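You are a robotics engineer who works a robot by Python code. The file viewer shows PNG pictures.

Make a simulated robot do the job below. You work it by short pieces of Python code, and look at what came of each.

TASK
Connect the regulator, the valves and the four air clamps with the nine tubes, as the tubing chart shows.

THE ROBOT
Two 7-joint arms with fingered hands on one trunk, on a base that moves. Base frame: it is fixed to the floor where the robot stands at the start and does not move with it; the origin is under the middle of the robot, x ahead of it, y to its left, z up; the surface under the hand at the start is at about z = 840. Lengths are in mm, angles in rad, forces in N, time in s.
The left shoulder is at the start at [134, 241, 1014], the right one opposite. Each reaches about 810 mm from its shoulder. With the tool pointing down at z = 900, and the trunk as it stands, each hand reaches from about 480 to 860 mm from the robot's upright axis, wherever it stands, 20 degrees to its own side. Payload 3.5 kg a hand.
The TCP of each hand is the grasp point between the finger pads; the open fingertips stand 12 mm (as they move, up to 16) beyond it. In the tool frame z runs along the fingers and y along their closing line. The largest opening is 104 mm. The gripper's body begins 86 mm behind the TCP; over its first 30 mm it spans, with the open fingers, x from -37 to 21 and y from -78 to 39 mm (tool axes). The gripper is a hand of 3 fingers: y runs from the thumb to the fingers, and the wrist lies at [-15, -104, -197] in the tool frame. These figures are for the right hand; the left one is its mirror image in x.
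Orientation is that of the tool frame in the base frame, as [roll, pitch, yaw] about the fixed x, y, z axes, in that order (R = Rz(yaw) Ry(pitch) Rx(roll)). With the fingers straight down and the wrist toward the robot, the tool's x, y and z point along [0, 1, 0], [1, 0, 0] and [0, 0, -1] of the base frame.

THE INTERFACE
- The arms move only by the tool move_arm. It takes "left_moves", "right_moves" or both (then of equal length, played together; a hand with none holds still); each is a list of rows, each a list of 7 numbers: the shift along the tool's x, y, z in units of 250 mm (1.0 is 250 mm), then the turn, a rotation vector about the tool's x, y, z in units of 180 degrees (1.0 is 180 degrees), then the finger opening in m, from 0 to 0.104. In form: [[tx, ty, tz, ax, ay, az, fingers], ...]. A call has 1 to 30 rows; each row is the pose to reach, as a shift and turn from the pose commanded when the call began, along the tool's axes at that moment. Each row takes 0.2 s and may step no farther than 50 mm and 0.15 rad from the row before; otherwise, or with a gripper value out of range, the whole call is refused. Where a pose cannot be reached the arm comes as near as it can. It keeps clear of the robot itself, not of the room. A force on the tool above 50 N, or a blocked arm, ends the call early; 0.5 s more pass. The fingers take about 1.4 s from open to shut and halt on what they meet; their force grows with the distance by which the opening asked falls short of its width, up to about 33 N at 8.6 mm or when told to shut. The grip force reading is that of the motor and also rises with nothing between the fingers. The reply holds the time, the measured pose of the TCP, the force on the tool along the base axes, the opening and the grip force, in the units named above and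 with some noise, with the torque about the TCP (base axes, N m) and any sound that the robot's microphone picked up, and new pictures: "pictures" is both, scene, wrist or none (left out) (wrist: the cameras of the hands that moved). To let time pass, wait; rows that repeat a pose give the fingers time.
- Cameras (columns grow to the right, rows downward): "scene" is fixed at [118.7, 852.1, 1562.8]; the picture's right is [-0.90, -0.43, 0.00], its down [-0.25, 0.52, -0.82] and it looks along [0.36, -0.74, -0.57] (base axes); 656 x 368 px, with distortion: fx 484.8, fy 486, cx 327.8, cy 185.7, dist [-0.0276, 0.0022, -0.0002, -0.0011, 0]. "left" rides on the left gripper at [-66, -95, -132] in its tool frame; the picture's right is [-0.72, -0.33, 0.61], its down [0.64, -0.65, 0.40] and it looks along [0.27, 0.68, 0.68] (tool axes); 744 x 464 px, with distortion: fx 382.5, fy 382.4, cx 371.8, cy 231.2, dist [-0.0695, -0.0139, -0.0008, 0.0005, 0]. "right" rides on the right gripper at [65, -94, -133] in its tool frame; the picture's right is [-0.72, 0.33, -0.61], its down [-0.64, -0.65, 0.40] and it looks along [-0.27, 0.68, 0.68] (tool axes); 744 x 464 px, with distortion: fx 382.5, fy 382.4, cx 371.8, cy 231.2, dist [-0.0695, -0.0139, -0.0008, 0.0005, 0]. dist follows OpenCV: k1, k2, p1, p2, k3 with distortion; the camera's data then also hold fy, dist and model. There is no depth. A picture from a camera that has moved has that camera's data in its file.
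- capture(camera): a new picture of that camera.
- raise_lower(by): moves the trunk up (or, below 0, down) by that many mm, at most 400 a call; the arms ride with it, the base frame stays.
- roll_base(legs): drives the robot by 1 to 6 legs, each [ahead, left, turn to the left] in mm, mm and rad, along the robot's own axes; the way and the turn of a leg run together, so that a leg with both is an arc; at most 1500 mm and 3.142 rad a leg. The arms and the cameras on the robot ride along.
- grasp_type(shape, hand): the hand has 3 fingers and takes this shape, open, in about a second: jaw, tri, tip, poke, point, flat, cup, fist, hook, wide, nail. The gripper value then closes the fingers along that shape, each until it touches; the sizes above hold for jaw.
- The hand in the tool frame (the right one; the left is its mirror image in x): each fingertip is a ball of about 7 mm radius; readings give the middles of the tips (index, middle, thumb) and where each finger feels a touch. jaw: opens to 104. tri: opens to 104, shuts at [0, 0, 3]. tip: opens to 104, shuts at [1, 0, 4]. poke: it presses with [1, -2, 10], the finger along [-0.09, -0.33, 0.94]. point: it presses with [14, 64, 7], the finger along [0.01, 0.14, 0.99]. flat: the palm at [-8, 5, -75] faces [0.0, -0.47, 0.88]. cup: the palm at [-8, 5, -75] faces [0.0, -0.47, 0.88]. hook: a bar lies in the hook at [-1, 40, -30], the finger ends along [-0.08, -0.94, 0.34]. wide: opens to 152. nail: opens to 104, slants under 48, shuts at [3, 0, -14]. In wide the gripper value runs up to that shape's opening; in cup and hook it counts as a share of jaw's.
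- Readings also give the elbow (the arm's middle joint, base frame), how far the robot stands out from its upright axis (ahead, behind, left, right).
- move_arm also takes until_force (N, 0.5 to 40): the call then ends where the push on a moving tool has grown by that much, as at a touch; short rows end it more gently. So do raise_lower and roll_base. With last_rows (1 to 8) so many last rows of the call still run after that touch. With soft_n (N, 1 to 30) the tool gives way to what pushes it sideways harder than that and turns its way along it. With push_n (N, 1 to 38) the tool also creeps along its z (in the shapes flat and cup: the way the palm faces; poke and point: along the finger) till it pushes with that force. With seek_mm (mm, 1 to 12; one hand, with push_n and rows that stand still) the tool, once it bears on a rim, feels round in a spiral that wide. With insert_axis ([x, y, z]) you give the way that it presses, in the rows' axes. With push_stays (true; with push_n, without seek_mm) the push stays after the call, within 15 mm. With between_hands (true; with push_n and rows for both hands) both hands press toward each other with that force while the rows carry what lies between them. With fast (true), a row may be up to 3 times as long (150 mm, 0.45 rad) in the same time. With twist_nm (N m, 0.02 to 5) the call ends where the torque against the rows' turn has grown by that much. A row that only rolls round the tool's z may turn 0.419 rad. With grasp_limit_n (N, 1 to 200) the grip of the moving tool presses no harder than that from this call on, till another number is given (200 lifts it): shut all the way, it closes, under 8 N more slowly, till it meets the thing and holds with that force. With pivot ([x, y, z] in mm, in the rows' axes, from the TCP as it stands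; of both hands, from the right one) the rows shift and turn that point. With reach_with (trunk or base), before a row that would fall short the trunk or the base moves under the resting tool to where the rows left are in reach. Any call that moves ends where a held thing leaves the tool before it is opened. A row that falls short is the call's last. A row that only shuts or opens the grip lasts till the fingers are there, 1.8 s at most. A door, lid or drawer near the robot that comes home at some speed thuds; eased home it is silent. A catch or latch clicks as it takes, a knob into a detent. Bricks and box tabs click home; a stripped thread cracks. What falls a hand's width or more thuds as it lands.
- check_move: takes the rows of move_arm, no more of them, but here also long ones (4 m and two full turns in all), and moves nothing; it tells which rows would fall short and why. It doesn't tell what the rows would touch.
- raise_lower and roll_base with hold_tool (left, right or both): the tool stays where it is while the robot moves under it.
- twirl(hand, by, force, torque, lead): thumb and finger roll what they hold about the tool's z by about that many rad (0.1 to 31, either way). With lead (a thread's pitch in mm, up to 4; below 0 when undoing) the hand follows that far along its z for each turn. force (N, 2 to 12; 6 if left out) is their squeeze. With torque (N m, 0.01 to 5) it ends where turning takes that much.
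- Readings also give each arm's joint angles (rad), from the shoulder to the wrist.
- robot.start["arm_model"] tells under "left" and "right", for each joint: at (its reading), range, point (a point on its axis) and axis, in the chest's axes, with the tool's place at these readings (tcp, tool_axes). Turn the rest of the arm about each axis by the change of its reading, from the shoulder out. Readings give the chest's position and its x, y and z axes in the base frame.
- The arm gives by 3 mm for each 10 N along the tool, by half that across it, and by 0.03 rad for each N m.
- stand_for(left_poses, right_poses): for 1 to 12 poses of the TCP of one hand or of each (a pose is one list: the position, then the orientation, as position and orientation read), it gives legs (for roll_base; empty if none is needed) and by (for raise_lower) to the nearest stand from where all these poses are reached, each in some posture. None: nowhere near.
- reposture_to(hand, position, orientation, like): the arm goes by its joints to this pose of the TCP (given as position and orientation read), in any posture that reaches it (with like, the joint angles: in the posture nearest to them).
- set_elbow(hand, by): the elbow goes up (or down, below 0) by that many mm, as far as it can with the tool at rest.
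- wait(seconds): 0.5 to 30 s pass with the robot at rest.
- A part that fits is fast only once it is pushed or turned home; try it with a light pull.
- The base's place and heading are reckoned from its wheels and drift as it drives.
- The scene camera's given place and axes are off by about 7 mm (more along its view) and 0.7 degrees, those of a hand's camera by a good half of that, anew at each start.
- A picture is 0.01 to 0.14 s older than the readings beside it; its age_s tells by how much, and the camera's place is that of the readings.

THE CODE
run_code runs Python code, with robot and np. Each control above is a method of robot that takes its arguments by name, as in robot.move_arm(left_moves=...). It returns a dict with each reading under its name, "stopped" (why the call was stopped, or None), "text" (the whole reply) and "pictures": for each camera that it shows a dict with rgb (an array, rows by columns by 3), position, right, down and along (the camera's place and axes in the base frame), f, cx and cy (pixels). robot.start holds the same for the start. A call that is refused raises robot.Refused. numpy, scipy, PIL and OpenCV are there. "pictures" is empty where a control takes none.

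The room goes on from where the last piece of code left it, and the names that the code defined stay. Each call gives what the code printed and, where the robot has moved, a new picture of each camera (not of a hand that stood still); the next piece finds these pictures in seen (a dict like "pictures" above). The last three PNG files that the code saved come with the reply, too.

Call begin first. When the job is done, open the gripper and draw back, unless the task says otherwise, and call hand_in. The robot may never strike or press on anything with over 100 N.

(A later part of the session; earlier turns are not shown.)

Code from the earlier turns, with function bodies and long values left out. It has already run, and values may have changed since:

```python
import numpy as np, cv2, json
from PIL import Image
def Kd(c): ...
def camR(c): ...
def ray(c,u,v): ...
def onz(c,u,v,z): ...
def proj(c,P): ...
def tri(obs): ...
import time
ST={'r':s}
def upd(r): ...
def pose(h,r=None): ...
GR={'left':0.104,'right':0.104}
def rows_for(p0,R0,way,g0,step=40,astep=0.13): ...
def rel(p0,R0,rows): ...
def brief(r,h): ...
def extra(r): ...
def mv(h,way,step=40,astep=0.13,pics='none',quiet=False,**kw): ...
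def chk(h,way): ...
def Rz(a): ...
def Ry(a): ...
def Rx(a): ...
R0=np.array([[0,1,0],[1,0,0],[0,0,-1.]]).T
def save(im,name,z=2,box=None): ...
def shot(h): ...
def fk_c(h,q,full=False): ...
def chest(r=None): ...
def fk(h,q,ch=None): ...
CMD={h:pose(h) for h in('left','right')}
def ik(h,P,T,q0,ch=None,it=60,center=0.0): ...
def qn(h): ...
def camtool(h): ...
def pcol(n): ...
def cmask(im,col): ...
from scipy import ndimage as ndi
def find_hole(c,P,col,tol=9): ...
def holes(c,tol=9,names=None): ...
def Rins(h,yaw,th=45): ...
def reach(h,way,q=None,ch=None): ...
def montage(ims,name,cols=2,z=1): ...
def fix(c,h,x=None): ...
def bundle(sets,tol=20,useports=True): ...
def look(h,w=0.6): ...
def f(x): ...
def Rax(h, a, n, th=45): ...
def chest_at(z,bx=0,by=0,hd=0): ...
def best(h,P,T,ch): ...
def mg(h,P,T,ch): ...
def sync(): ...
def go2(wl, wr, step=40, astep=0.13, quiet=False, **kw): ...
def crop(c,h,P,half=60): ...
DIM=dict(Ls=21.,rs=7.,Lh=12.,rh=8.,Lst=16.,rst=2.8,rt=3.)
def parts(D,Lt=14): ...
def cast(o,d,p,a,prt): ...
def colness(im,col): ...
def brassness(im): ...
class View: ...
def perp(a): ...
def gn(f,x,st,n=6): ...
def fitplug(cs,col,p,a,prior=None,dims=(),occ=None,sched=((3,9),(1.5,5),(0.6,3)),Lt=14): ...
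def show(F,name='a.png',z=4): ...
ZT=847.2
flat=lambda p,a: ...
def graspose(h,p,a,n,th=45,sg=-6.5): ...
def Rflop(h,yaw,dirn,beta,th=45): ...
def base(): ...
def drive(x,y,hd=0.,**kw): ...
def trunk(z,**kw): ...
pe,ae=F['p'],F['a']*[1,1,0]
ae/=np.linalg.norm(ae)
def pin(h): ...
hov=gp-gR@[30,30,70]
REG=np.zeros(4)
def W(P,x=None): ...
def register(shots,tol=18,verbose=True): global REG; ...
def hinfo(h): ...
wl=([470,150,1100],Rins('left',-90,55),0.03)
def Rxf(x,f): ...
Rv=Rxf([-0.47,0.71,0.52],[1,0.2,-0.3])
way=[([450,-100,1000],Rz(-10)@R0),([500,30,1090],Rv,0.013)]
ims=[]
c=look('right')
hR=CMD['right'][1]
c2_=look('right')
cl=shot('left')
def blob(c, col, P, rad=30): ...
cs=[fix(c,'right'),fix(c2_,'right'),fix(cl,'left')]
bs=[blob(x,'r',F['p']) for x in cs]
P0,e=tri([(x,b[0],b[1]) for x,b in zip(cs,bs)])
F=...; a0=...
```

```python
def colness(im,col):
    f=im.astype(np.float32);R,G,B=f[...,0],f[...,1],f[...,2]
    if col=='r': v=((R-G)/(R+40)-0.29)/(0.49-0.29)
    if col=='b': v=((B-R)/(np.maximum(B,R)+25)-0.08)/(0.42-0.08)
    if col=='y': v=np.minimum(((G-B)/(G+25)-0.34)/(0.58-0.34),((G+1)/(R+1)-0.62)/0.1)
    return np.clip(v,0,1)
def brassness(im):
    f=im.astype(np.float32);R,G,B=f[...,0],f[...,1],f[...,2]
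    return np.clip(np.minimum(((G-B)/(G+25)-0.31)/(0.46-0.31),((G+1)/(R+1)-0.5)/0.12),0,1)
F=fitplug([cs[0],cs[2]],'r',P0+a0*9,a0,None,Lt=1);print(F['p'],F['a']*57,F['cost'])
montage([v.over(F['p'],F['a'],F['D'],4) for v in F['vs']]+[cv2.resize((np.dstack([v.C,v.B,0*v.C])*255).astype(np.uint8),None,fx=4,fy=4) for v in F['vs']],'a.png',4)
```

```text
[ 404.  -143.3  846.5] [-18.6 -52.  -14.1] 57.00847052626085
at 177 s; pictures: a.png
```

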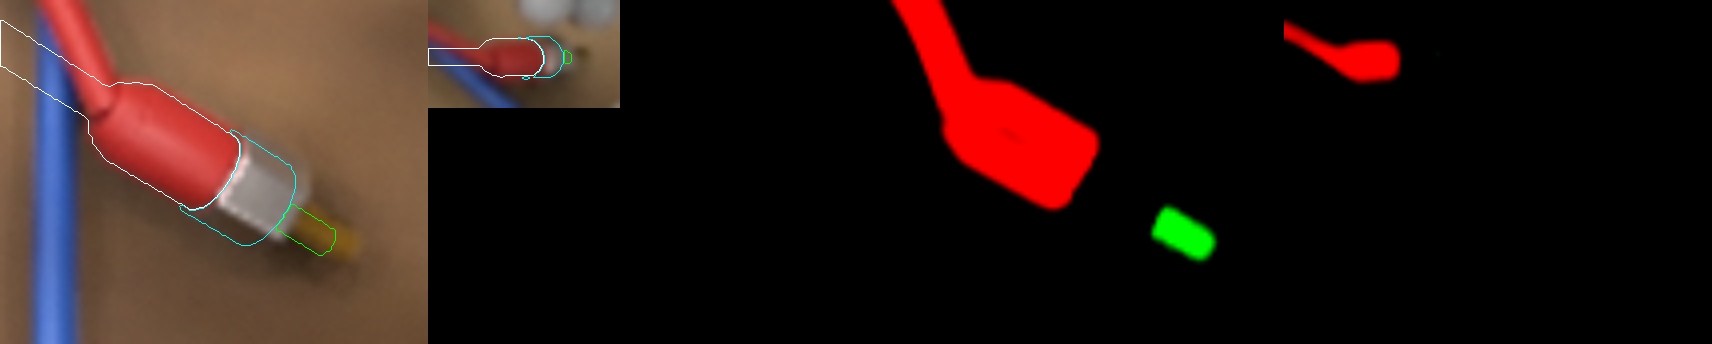

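```python
def _weights(s,p,a,D,Lt=0,grow=4):
    m=s.dn(cast(s.o,s.d,p,a,[(-D['Ls']-Lt,-D['Ls'],3+grow,1),(-D['Ls'],D['Lh']-2,7+grow,1)])[0]>0)
    if Lt==0:
        e=s.dn(cast(s.o,s.d,p,a,[(-D['Ls']-40,-D['Ls']-5,9+grow,1),(-D['Ls']-5,-D['Ls']+0.5,5+grow*.5,1)])[0]>0);m=m*(1-e)
    b=s.dn(cast(s.o,s.d,p,a,[(D['Lh']-3,D['Lh']+D['Lst']+grow,3+grow,1)])[0]>0)
    s.wc=m;s.wb=b
    if s.col=='y':
        st=s.dn(cast(s.o,s.d,p,a,[(D['Lh']-2,D['Lh']+D['Lst']+grow,3+grow,1)])[0]>0);s.wc=s.wc*(1-st)
        sl=s.dn(cast(s.o,s.d,p,a,[(-D['Ls'],3,9,1)])[0]>0);s.wb=s.wb*(1-sl)
    if s.occ is not None: s.wc=s.wc*(1-s.occ);s.wb=s.wb*(1-s.occ)
    ex=(s.rend(p,a,D)[2]*s.wb).sum();s.bfrac=(s.B*s.wb).sum()/max(ex,1e-3)
    if s.bfrac<0.35: s.wb=s.wb*0
    elif s.bfrac<0.9: s.B=np.clip(s.B/s.bfrac*0.9,0,1)
View.weights=_weights
def fitplug(cs,col,p,a,prior=None,occ=None,sched=((3,9),(1.5,5),(0.6,3)),Lt=0,sh=0.6):
    p=np.array(p,float);a=np.array(a,float);a/=np.linalg.norm(a);D=dict(DIM);n=len(cs);off=np.zeros((n,2));ns=n if n>1 else 0
    for sig,grow in sched:
        vs=[View(c,col,p,a,9+grow,None if occ is None else occ[i],Lt+3) for i,c in enumerate(cs)]
        dv=lambda i,o:camR(cs[i])[:,:2]@o
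        for i,v in enumerate(vs): v.weights(p+dv(i,off[i]),a,D,Lt,grow)
        u,w=perp(a);cache={}
        def un(x):
            aa=a+(x[3]*u+x[4]*w)/25
            return p+x[:3],aa/np.linalg.norm(aa),off+(x[5:].reshape(-1,2) if ns else 0)
        def f(x):
            pp,aa,oo=un(x);r=[]
            for i,v in enumerate(vs):
                k=(i,x[:5].tobytes(),oo[i].tobytes())
                if k not in cache: cache[k]=v.res(pp+dv(i,oo[i]),aa,D,sig*v.sc/1.5,Lt)
                r.append(cache[k])
            r.append((oo/sh).ravel()*1.0)
            if prior: r.append(np.array(prior(pp,aa),float))
            return np.concatenate(r)
        x,cost,H=gn(f,np.zeros(5+2*ns),np.full(5+2*ns,0.3+0.2*sig));p,a,off=un(x)
    return dict(p=p,a=a,D=D,cost=cost,vs=vs,off=[dv(i,off[i]) for i in range(n)])
def show(F,name='a.png',z=4): montage([v.over(F['p']+o,F['a'],F['D'],z) for v,o in zip(F['vs'],F['off'])],name,len(F['vs']))
def fs(F): return f"p{F['p']} a{F['a']*57.3} cost {F['cost']:.1f} off{[round(float(np.linalg.norm(o)),1) for o in F['off']]} b{[round(float(v.bfrac),2) for v in F['vs']]}"
t0=time.time();F=fitplug([cs[0],cs[2]],'r',P0+a0*9,a0);print(fs(F),time.time()-t0);show(F)
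```

```text
p[ 403.  -143.8  847.3] a[-24.3 -51.9  -1.2] cost 10.9 off[0.6, 0.7] b[0.87, 0.0] 1.3992340564727783
at 177 s; pictures: a.png
```

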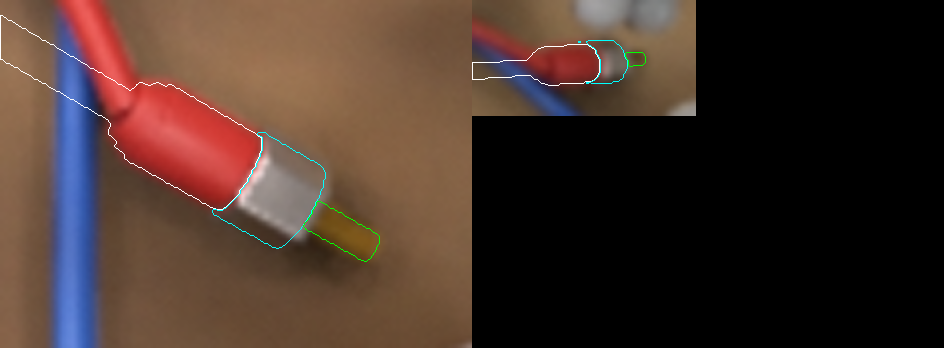

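```python
a=F['a']*[1,1,0];a/=np.linalg.norm(a)
gp,gR=graspose('right',np.r_[F['p'][:2],ZT],a,[0,0,-1],90,-4.5)
mv('right',(gp+[0,0,25],gR,0.025));mv('right',(gp+[0,0,9],gR))
r=mv('right',(gp+[0,0,-3],gR),step=2,until_force=2.5,quiet=True);print(brief(r,'right')[:70],gp);ca=look('right');print(hinfo('right'))
p,R=CMD['right']
r=mv('right',[(p,R,0.0),(p,R,0.0)],grasp_limit_n=8);print(hinfo('right'))
upd(robot.wait(seconds=1));print(hinfo('right'))
cb=shot('right')
montage([x['rgb'][230:380,280:430] for x in(ca,cb)],'a.png',2,4)
```

```text
t178 right p[ 405.8 -141.9  876.8] F[-0.6 -1.1  0.2] w23.4 g0.1 stop:None
t178 right p[ 407.  -140.4  859.9] F[-0.2  0.   0. ] w24.4 g0.0 stop:None
t180 right p[ 404.4 -140.1  851.2] F[0.  0.  0.7] w26.1 g0.1 stop:stop [ 405.2 -140.3  850.8]
right tips [[7.4, 19.8, 3.8], [-8.9, 18.3, 3.7], [-0.2, -20.9, 3.3]] touch [[11.9, 21.1, 12.0], None, None] w 24.5 g 0.1 []
t182 right p[ 404.4 -140.1  851.2] F[1.1 0.6 0.4] w11.1 g8.0 stop:None
right tips [[8.3, 10.5, 3.6], [-9.0, 10.7, 3.6], [0.0, -13.4, 2.3]] touch [[7.6, 5.5, 3.3], [-8.4, 5.6, 3.9], [-1.0, -8.9, 3.9]] w 11.1 g 8.0 []
right tips [[8.3, 10.5, 3.6], [-9.0, 10.7, 3.6], [0.1, -15.8, 2.6]] touch [[7.5, 5.7, 2.3], [-8.4, 5.6, 3.3], [-1.0, -9.1, 4.4]] w 9.3 g 7.9 []
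at 183 s; pictures: scene, right, a.png
```

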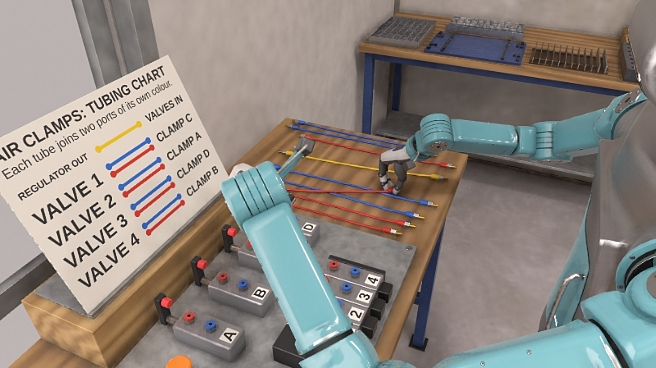

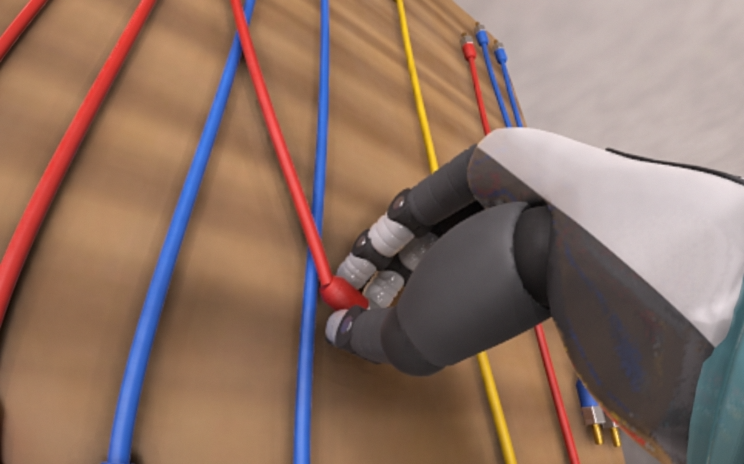

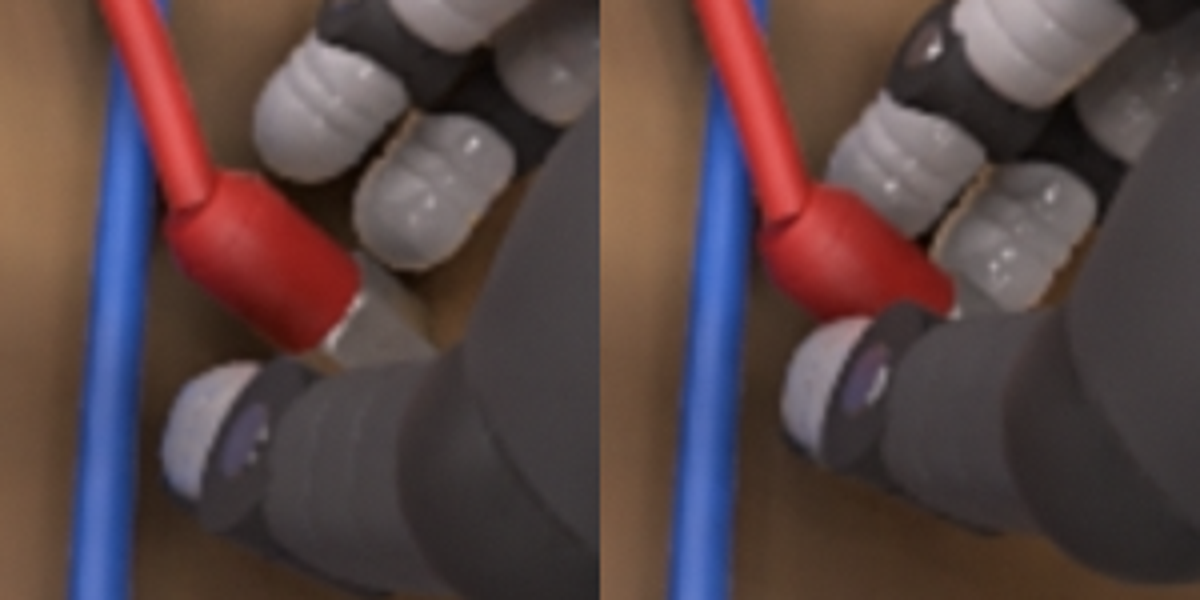

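```python
def tch(h):
    r=ST['r'];return f"t{r['time']:.0f} {r.get(h+'_touch')} g{r[h+'_grip_force']} w{r[h+'_width']} T{r[h+'_ft_torque']}"
p,R=CMD['right'];p=p+[20,10,60]
mv('right',(p,R),step=10,quiet=True);print(tch('right'))
ims=[shot('right')]
for Rn_ in(Rz(35)@R,Rz(70)@R,Rz(70)@R@Ry(25),Rz(70)@R@Ry(-35)):
    t=chk('right',(p,Rn_))
    if not t.startswith('every'): print('skip',t[:150]);continue
    r=mv('right',(p,Rn_),astep=0.08,quiet=True);upd(robot.wait(seconds=1.5));print(r['stopped'],tch('right'));ims.append(shot('right'))
montage([x['rgb'][100:400,150:450] for x in ims],'a.png',3,2)
```

```text
t185 [[8.6, 4.2, 2.3], [-8.8, 5.6, 5.0], [-1.1, -8.9, 3.9]] g8.2 w9.3 T[-0.01, 0.01, 0.0]
None t188 [[8.1, 4.8, 4.4], [-8.4, 5.3, 5.0], [-0.8, -9.4, 3.6]] g8.1 w9.3 T[-0.02, -0.04, -0.01]
None t192 [[8.2, 4.1, 2.7], [-7.1, 6.3, 5.4], [-1.5, -9.3, 4.1]] g8.1 w9.1 T[0.0, 0.01, -0.03]
None t195 [[7.7, 3.6, 2.8], [-7.8, 5.9, 5.1], [0.7, -8.9, 2.9]] g7.9 w9.1 T[0.01, 0.0, -0.02]
None t200 [[7.8, 4.0, 3.9], [-8.4, 5.3, 5.2], [1.1, -9.0, 4.2]] g7.6 w9.1 T[0.03, 0.01, 0.0]
at 200 s; pictures: scene, right, a.png
```

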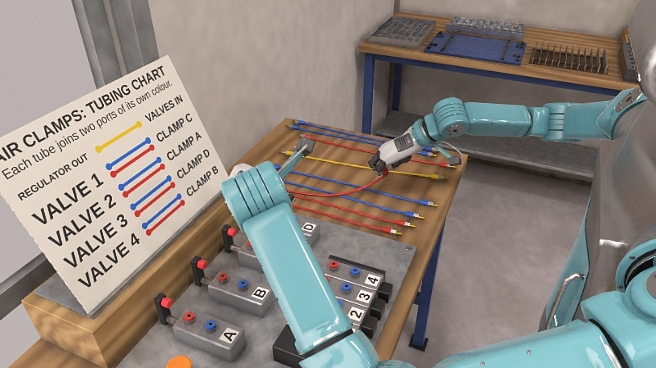

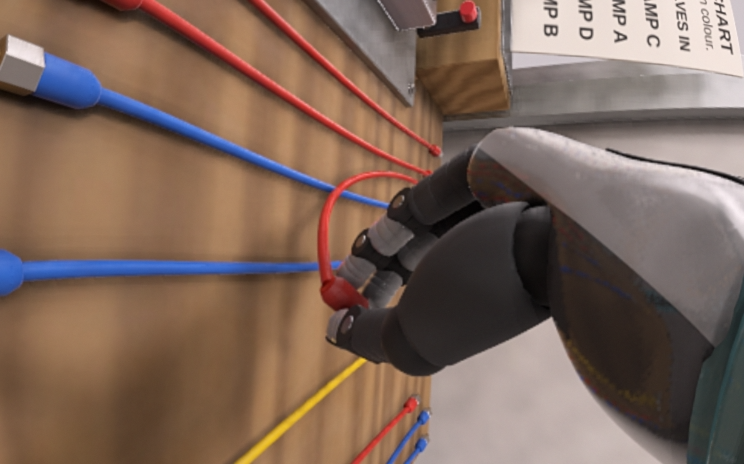

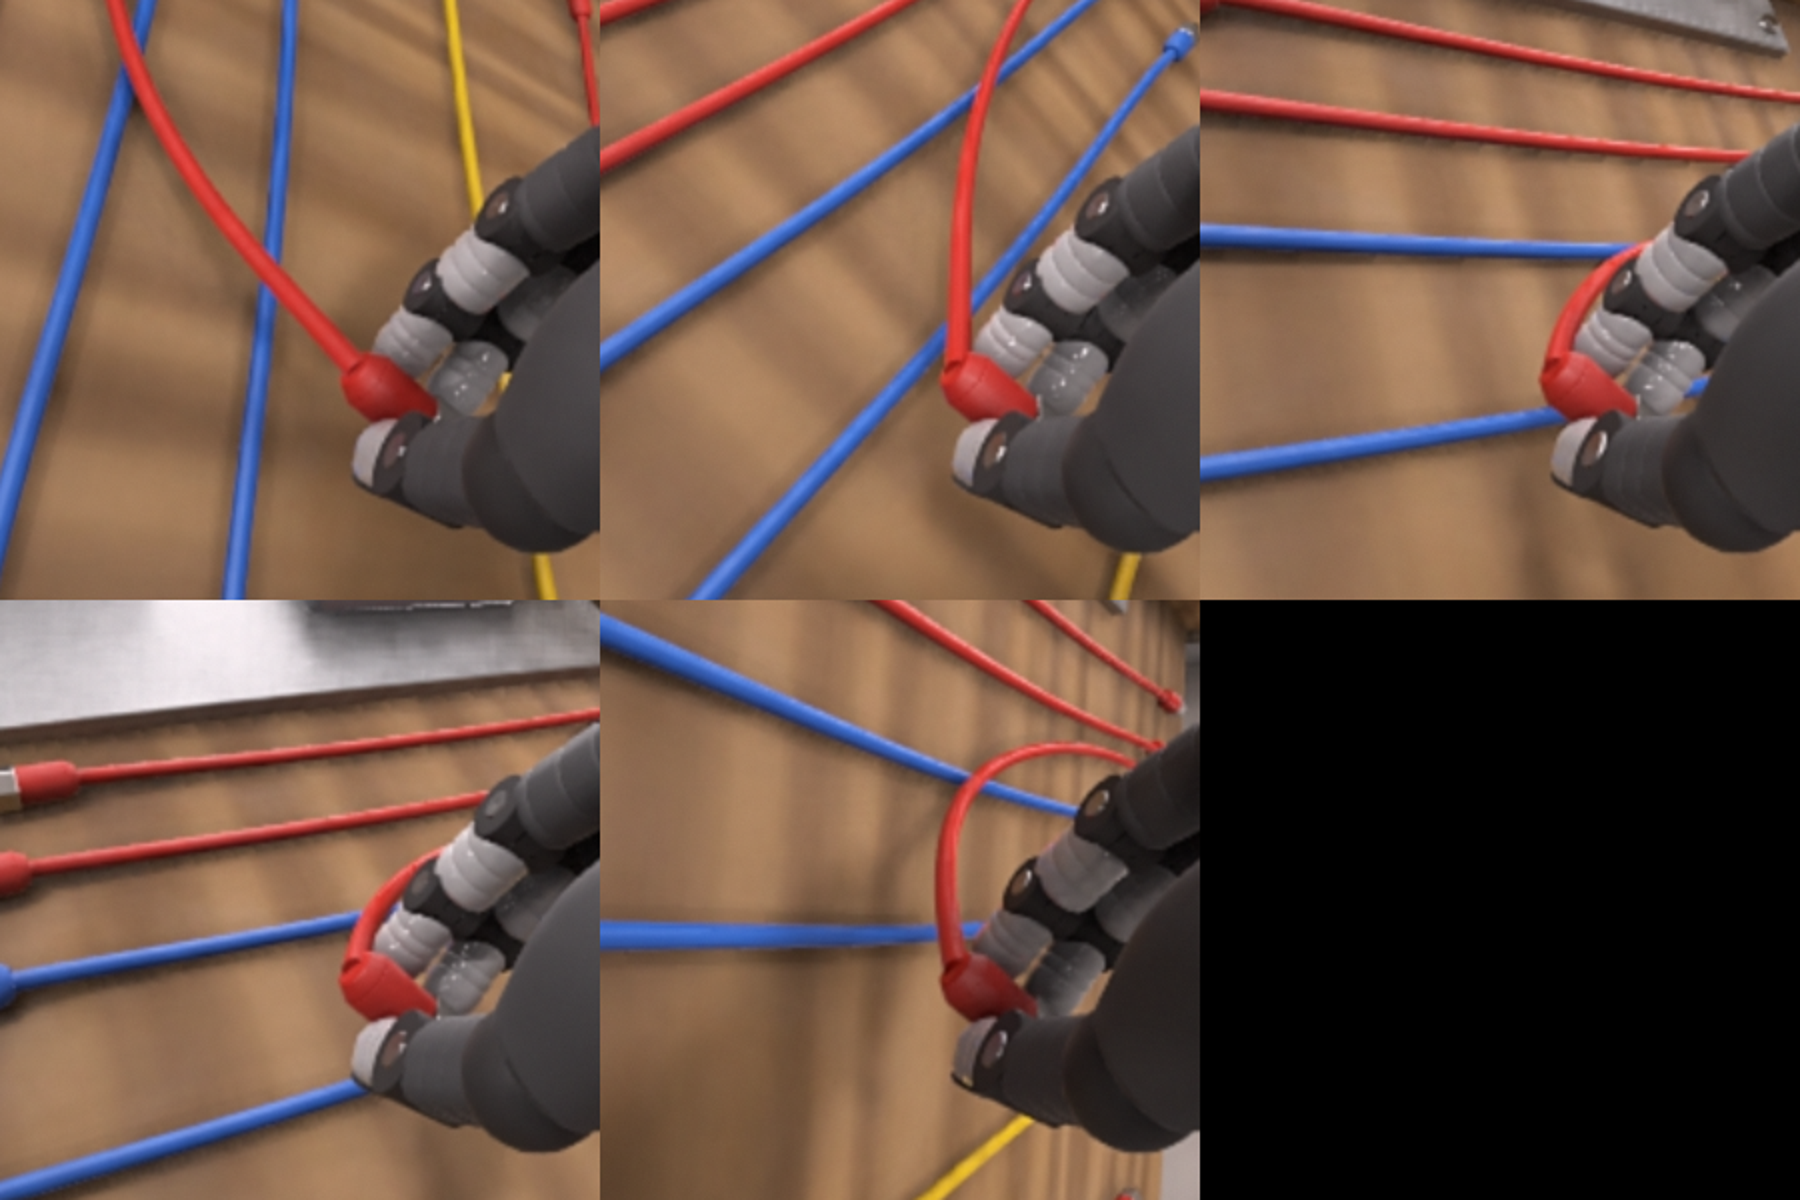

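```python
def Rpit(yaw,pit): return Rz(yaw)@Ry(-pit)@R0
way=[([450,-110,960],Rpit(-20,0)),([520,-100,1080],Rpit(-20,15)),([560,-110,1180],Rpit(-15,30)),([560,-130,1280],Rpit(-10,40))]
print(chk('right',way))
for w in way:
    r=mv('right',w,step=14,astep=0.08,quiet=True);print(r['stopped'],tch('right'))
    if r['stopped']: break
ims=[]
for i in range(4):
    upd(robot.wait(seconds=0.7));ims.append(shot('left'))
print(tch('right'))
montage(ims,'a.png',2)
```

```text
every row is in reach
right fingertips at the last pose, as now bent (base frame): [[573.0, -123.0, 1283.0], [572.0, -139.0, 1284.0], [553.0, -128.0, 1269.0]]
None t203 [[8.2, 3.9, 3.7], [-8.3, 6.3, 6.0], [-0.4, -9.0, 3.0]] g7.5 w9.0 T[0.01, 0.01, 0.0]
None t206 [[8.2, 3.7, 3.7], [-8.8, 6.1, 5.8], [-0.5, -9.2, 3.8]] g7.9 w9.0 T[0.02, 0.0, 0.01]
None t208 [[7.8, 4.3, 4.3], [-7.6, 6.0, 6.0], [0.0, -9.0, 3.8]] g8.0 w9.0 T[0.02, 0.01, -0.02]
None t210 [[8.1, 3.6, 4.0], [-7.9, 6.0, 6.5], [-0.2, -9.3, 3.3]] g8.1 w9.0 T[-0.01, 0.0, 0.0]
t213 [[7.2, 4.0, 4.6], [-8.3, 6.3, 6.3], [0.0, -8.9, 3.8]] g8.3 w9.0 T[0.0, -0.02, -0.01]
at 213 s; pictures: scene, right, a.png
```

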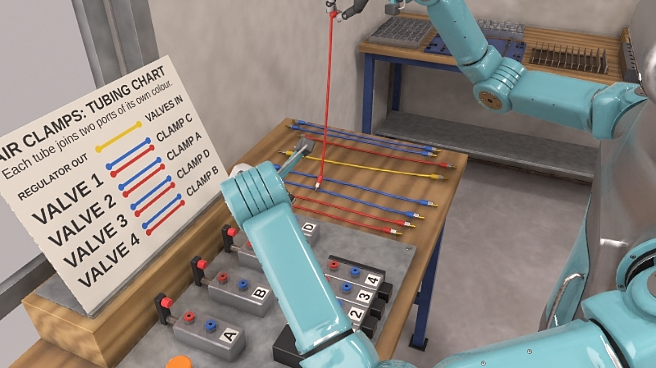

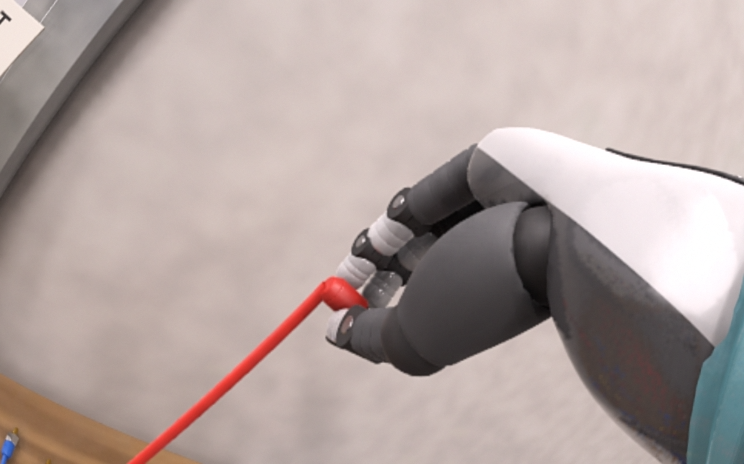

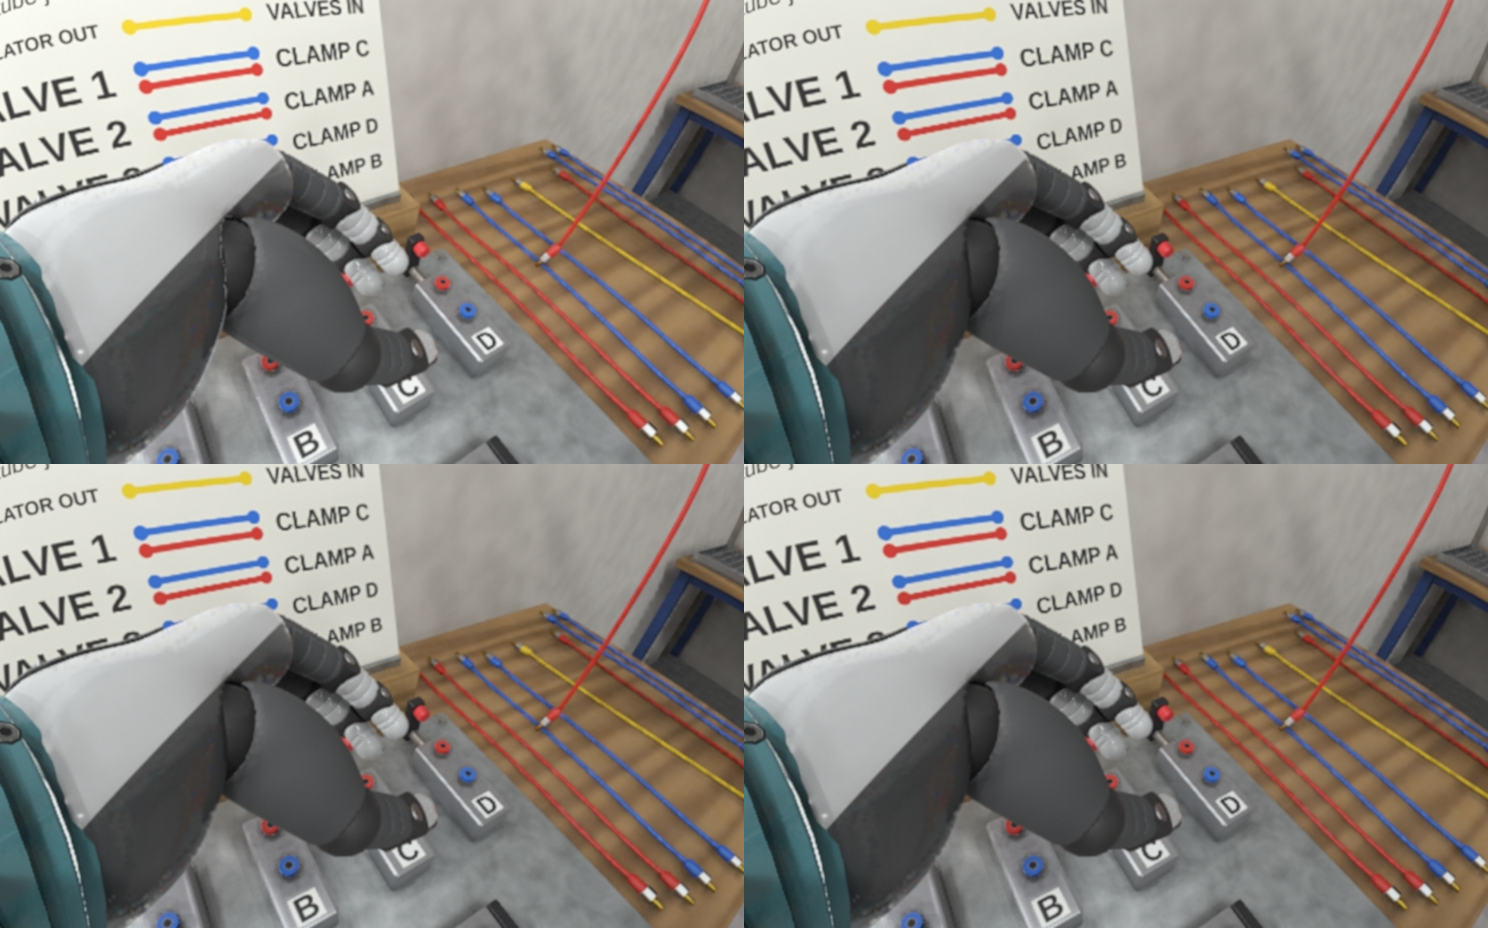

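```python
r=mv('right',([540,-110,1390],Rpit(-10,55)),step=12,astep=0.06,quiet=True);print(r['stopped'],tch('right'))
P,R=pose('right');top=P+R@[16,-1.5,4]
guess=top-[0,0,410]
RB=Rins('left',-75,65)
v1=guess-RB@[-30,25,65];v2=guess-RB@[-12,5,40]
print(guess,v1,v2);print(chk('left',[(v1+[0,60,40],RB),(v1,RB),(v2,RB)]))
mv('left',[(v1+[0,60,40],RB,0.036),(v1,RB)]);ca=look('left');print(tch('right'))
```

```text
None t215 [[9.2, 3.3, 5.2], [-9.7, 6.2, 7.6], [0.1, -9.1, 5.3]] g5.7 w7.9 T[0.03, 0.01, 0.05]
[548.1 -92.8 977.9] [505.4 -30.1 978.2] [532.5 -54.2 984. ]
every row is in reach
left fingertips at the last pose, as now bent (base frame): [[552.0, -55.0, 991.0], [550.0, -47.0, 975.0], [507.0, -61.0, 983.0]]
t218 left p[501.1 -27.7 981.3] F[ 0.8 -0.1 -0.6] w33.1 g0.0 stop:None
t218 [[9.4, 3.8, 4.1], [-8.6, 4.7, 7.2], [0.0, -9.3, 3.5]] g6.2 w7.7 T[0.01, -0.02, -0.01]
at 219 s; pictures: scene, right, left
```

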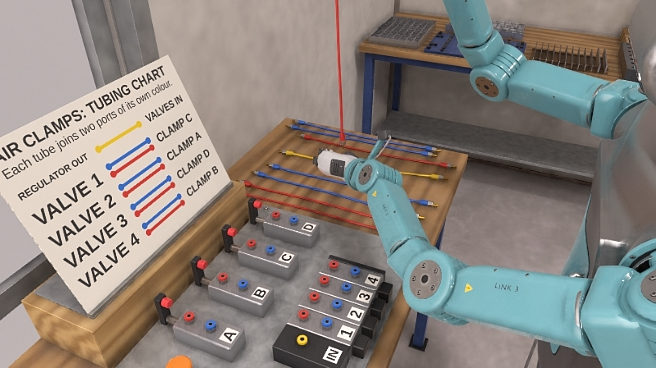

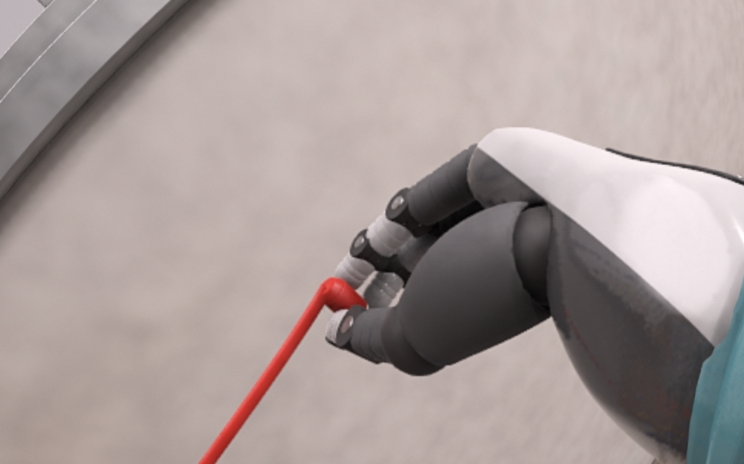

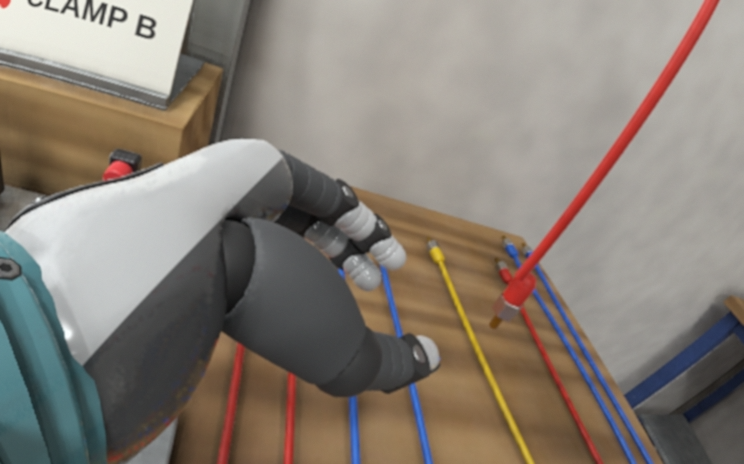

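```python
cb=seen['left'];sc=seen['scene']
fa,fb=fix(ca,'left'),fix(cb,'left')
def fixs(sc):
    d=fix(sc,'scene');d['position']=W(d['position']);Rr_=Rz(REG[3])
    for k in('right','down','along'): d[k]=Rr_@d[k]
    return d
fsn=fixs(sc)
print(blob(fa,'r',guess,40),blob(fb,'r',guess,40),proj(fsn,guess))
P0,e=tri([(fb,519,289),(fsn,342.5,140)]);print(P0,e)
montage([crop(ca,'left',P0,40),crop(cb,'left',P0,40),crop(sc,'scene',P0,40)],'a.png',3,6)
F=fitplug([fb],'r',P0-[0,0,9],[0,0,-1],lambda p,a:[*(p-P0+[0,0,9])*0.3,a[0]*10,a[1]*10]);print(fs(F))
```

```text
(np.float64(513.4444444444445), np.float64(279.0), np.float64(7.958846892611234)) (np.float64(518.85), np.float64(287.05), np.float64(8.191111419557702)) [[333.6 142.4]]
[ 535.2 -118.3  978.8] [3.5, 3.5]
p[ 534.7 -119.1  974.4] a[ -3.8  -4.1 -57. ] cost 30.8 off[0.0] b[0.63]
at 219 s; pictures: a.png
```

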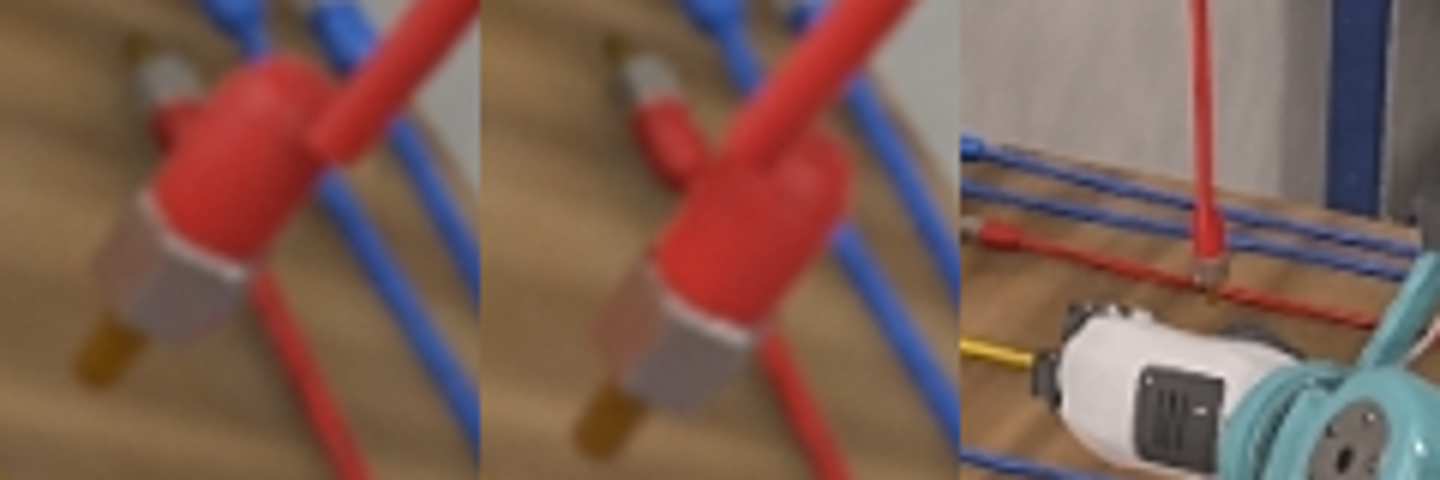

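```python
Rl_=Rpit(-60,0)
r=mv('right',[([640,-160,1275],Rpit(-20,40)),([560,-160,1100],Rpit(-40,15)),([400,-160,930],Rpit(-70,0)),([350,-160,865],Rpit(-85,0))],step=30,quiet=True);print(brief(r,'right'),tch('right'))
```

```text
t226 right p[ 350.  -162.2  867.3] F[-0.9 -0.7 -0.7] w7.7 g5.5 stop:None t226 [[9.8, 3.8, 3.8], [-8.9, 5.1, 6.4], [0.3, -8.3, 4.8]] g5.5 w7.7 T[0.02, -0.01, -0.01]
at 226 s; pictures: scene, right
```

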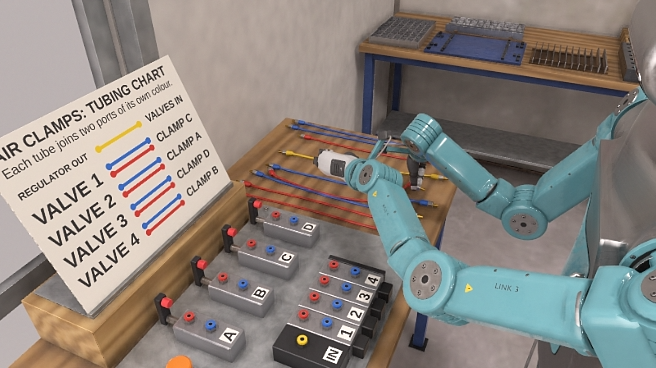

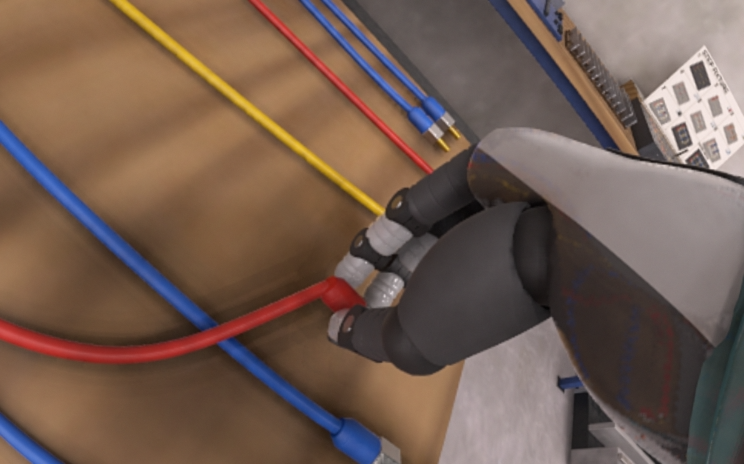

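```python
mv('left',[([470,150,1060],Rins('left',-100,50))])
for i in range(6):
    upd(robot.wait(seconds=10));print(tch('right'),ST['r']['right_fingertips'])
    if ST['r'].get('right_touch') is None: break
```

```text
t228 left p[ 469.   150.9 1061. ] F[ 0.7  0.  -0.7] w33.1 g0.0 stop:None
t238 [[9.0, 4.2, 4.4], [-9.4, 5.5, 6.2], [0.5, -9.1, 5.4]] g5.3 w7.7 T[0.0, 0.01, -0.01] [[9.3, 10.3, 3.0], [-8.8, 10.1, 4.1], [0.7, -13.8, 2.5]]
t248 [[9.0, 4.1, 3.6], [-8.4, 4.8, 5.1], [0.2, -7.9, 5.0]] g5.4 w7.7 T[0.01, -0.02, 0.02] [[9.3, 10.3, 3.0], [-8.8, 10.1, 4.1], [0.7, -13.8, 2.5]]
t258 [[9.2, 4.1, 4.5], [-8.8, 5.4, 5.6], [0.2, -7.8, 4.8]] g5.3 w7.7 T[0.01, 0.01, 0.03] [[9.3, 10.3, 3.0], [-8.8, 10.1, 4.1], [0.7, -13.8, 2.5]]
t268 [[7.7, 3.4, 4.8], [-9.3, 5.3, 6.4], [-0.1, -7.8, 4.6]] g6.1 w7.9 T[0.03, 0.0, -0.01] [[9.1, 9.1, 4.6], [-8.8, 10.1, 4.1], [-0.7, -13.7, 2.6]]
t278 [[8.8, 4.0, 4.2], [-8.6, 4.9, 5.8], [1.3, -8.0, 5.2]] g5.4 w7.2 T[-0.01, -0.02, -0.03] [[9.6, 10.5, 3.9], [-8.8, 10.1, 4.1], [-0.1, -13.7, 3.3]]
t288 [[8.0, 4.4, 3.9], [-9.1, 4.7, 6.4], [-0.8, -7.7, 3.7]] g5.8 w8.9 T[-0.01, -0.01, 0.03] [[9.6, 10.5, 3.9], [-8.8, 10.1, 4.1], [-0.3, -12.6, 1.6]]
at 288 s; pictures: scene, left
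```

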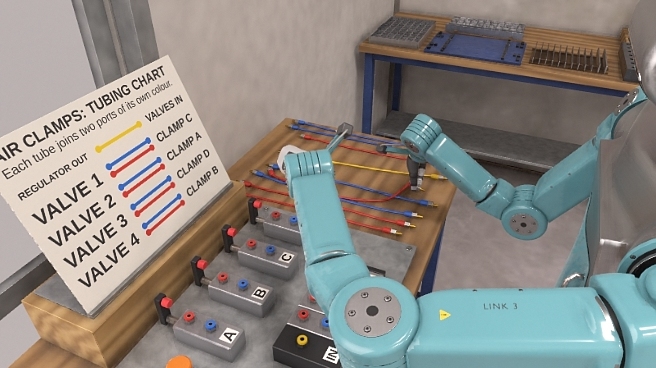

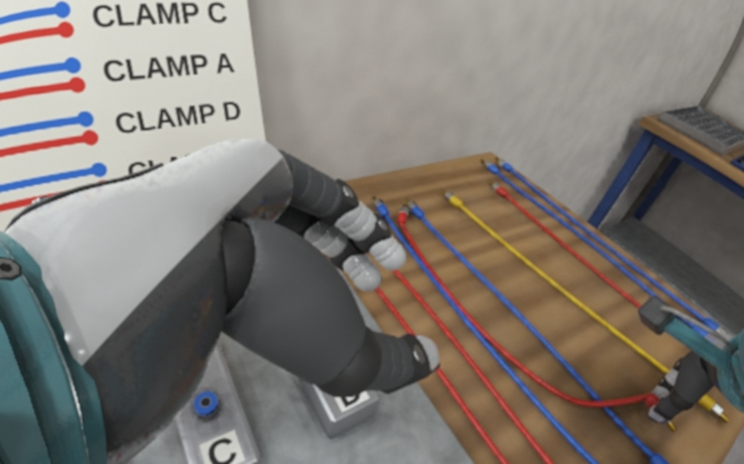

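```python
p,R=CMD['right']
mv('right',([p[0],p[1],856],R),step=5,quiet=True)
r=mv('right',([p[0],p[1],847],R),step=2,until_force=2,quiet=True);print(brief(r,'right')[:70])
p,R=CMD['right']
mv('right',[(p+[0,0,1],R,0.025)],quiet=True);mv('right',[(p+[0,0,40],R)],step=15,quiet=True)
def locate_flat(h,col,p,a,hover=True):
    if hover:
        gp,gR=graspose(h,p,a,[0,0,-1],90,-4.5);m=1 if h=='right' else -1
        mv(h,(gp-gR@[30*m,25,65],gR,0.03),quiet=True)
    c=fix(look(h),h);b=blob(c,col,p-a*9,22);P0=onz(c,b[0],b[1],ZT+1)
    Fs=[fitplug([c],col,P0+Rz(d)@a*9,Rz(d)@a,flat) for d in(-15,15)];F=min(Fs,key=lambda f:f['cost']);print(fs(F));return F
a=-R[:,0]*[1,1,0];a/=np.linalg.norm(a)
F=locate_flat('right','r',np.r_[p[:2],ZT]+a*4.5,a);show(F)
def pick(h,F,force=8,sg=-4.5,press=3,th=90,op=0.024):
    a=F['a']*[1,1,0];a/=np.linalg.norm(a)
    gp,gR=graspose(h,np.r_[F['p'][:2],ZT],a,[0,0,-1],th,sg);gR=gR@Rx(-1.0)
    mv(h,[(gp+[0,0,25],gR,op),(gp+[0,0,9],gR)],quiet=True)
    r=mv(h,(gp+[0,0,-4],gR),step=2,until_force=press,quiet=True);print(brief(r,h)[:70],gp,ST['r'].get(h+'_touch'))
    p,R=CMD[h]
    r=mv(h,[(p,R,0.0),(p,R,0.0)],grasp_limit_n=force,push_n=press,quiet=True);print(brief(r,h)[:70],tch(h))
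    p,R=CMD[h]
    r=mv(h,(p+[0,0,24],R),step=8,quiet=True);print(r['stopped'],tch(h),r[h+'_fingertips'])
pick('right',F)
```

```text
t290 right p[ 350.9 -159.6  857.5] F[-0.1 -0.8  1.7] w7.7 g8.2 stop:st
p[ 345.1 -160.   847.6] a[-56.5  -9.3   0.1] cost 5.3 off[0.0] b[0.92]
t297 right p[ 349.  -160.   852.1] F[-0.3 -0.2  0.3] w23.7 g0.1 stop:s [ 349.2 -159.8  850.8] [None, None, [3.6, -23.6, 12.0]]
t298 right p[ 349.2 -159.8  851.7] F[ 0.4 -1.   3.2] w9.6 g8.1 stop:No t298 [[8.4, 4.4, 3.6], [-8.8, 6.5, 5.7], [1.3, -9.8, 6.3]] g8.1 w9.6 T[0.07, -0.01, 0.01]
None t299 [[7.5, 4.6, 4.0], [-9.0, 5.9, 4.6], [-0.1, -8.7, 4.5]] g8.2 w8.8 T[0.01, -0.03, 0.0] [[7.9, 9.5, 4.1], [-9.0, 10.8, 4.4], [0.3, -13.2, 2.8]]
at 299 s; pictures: scene, right, a.png
```

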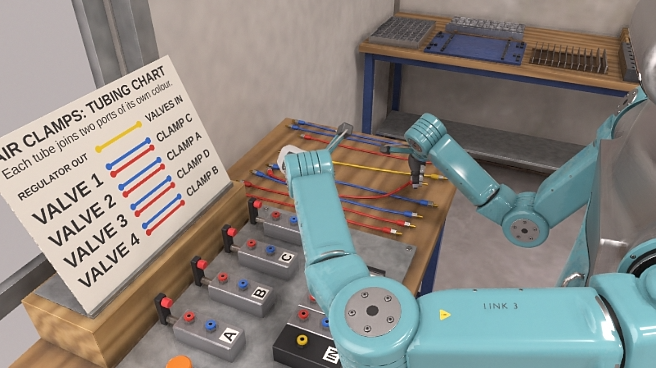

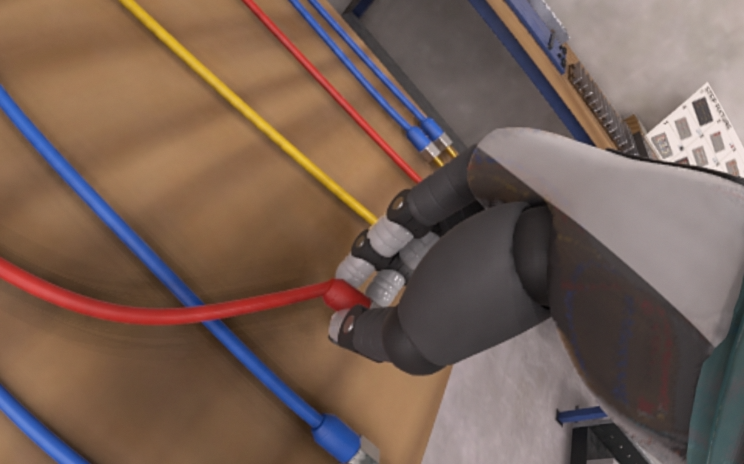

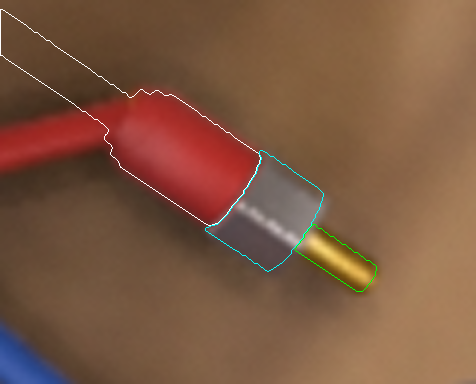

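```python
def putdown(h,op=0.025):
    p,R=CMD[h]
    mv(h,([p[0],p[1],862],R),step=8,quiet=True)
    r=mv(h,([p[0],p[1],828],R),step=2,until_force=2,quiet=True);print(brief(r,h)[:70])
    p,R=CMD[h]
    mv(h,[(p+[0,0,0.5],R,op)],quiet=True);mv(h,[(p+[0,0,45],R)],step=15,quiet=True)
putdown('right')
F=locate_flat('right','r',F['p'],F['a'])
upd(robot.grasp_type(shape='nail',hand='right'));GR['right']=0.104
a=F['a']*[1,1,0];a/=np.linalg.norm(a);gR=Rax('right',a,[0,0,-1],90)
mv('right',[(*CMD['right'],0.025)],quiet=True);upd(robot.wait(seconds=.5));print(hinfo('right'))
tp=np.array(ST['r']['right_fingertips']);mid=(tp[0]+tp[2])/2
gp=np.r_[F['p'][:2],ZT]+a*(-3)-gR@mid
mv('right',[(gp+[0,0,25],gR),(gp+[0,0,9],gR)],quiet=True)
r=mv('right',(gp+[0,0,-5],gR),step=2,until_force=3,quiet=True);print(brief(r,'right')[:70],gp,hinfo('right'))
p,R=CMD['right']
r=mv('right',[(p,R,0.0),(p,R,0.0)],grasp_limit_n=5,push_n=3,quiet=True);print(brief(r,'right')[:70],hinfo('right'))
p,R=CMD['right'];ca=shot('right')
r=mv('right',(p+[0,0,24],R),step=8,quiet=True);print(r['stopped'],hinfo('right'));cb=shot('right')
montage([x['rgb'][230:390,300:460] for x in(ca,cb)],'a.png',2,4)
```

```text
t302 right p[ 349.4 -159.5  852.8] F[ 0.9 -0.4  0.3] w8.8 g7.7 stop:st
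p[ 343.2 -160.7  847.5] a[-56.  -12.3   0.1] cost 5.8 off[0.0] b[0.96]
right tips [[1.2, 20.1, -13.5], [-9.8, -2.7, -46.6], [2.3, -19.8, -15.4]] touch None w 25.5 g 0.0 []
t312 right p[ 343.4 -161.4  834.1] F[1.5 0.  1.9] w26.1 g0.1 stop:stop [ 344.3 -160.3  832.8] right tips [[1.2, 20.1, -13.5], [-9.8, -2.7, -46.6], [2.7, -20.5, -15.5]] touch None w 26.1 g 0.1 ["stopped in row 6 (right hand): the force on the tool changed by as much as was asked; the commanded pose now lies on the row's line, as far along as the tool got"]
t314 right p[ 342.5 -160.8  833.6] F[-0.5  1.5  2.3] w7.3 g5.0 stop:No right tips [[3.3, 9.6, -12.8], [-9.3, -3.2, -52.6], [2.1, -14.2, -15.4]] touch [[3.5, 6.1, -12.9], None, [1.7, -8.0, -14.7]] w 7.3 g 5.0 []
None right tips [[3.3, 9.6, -12.8], [-9.0, -3.1, -57.3], [2.1, -14.2, -15.4]] touch [[3.1, 5.0, -12.9], None, [2.1, -8.3, -15.4]] w 6.6 g 4.6 []
at 316 s; pictures: scene, right, a.png
```

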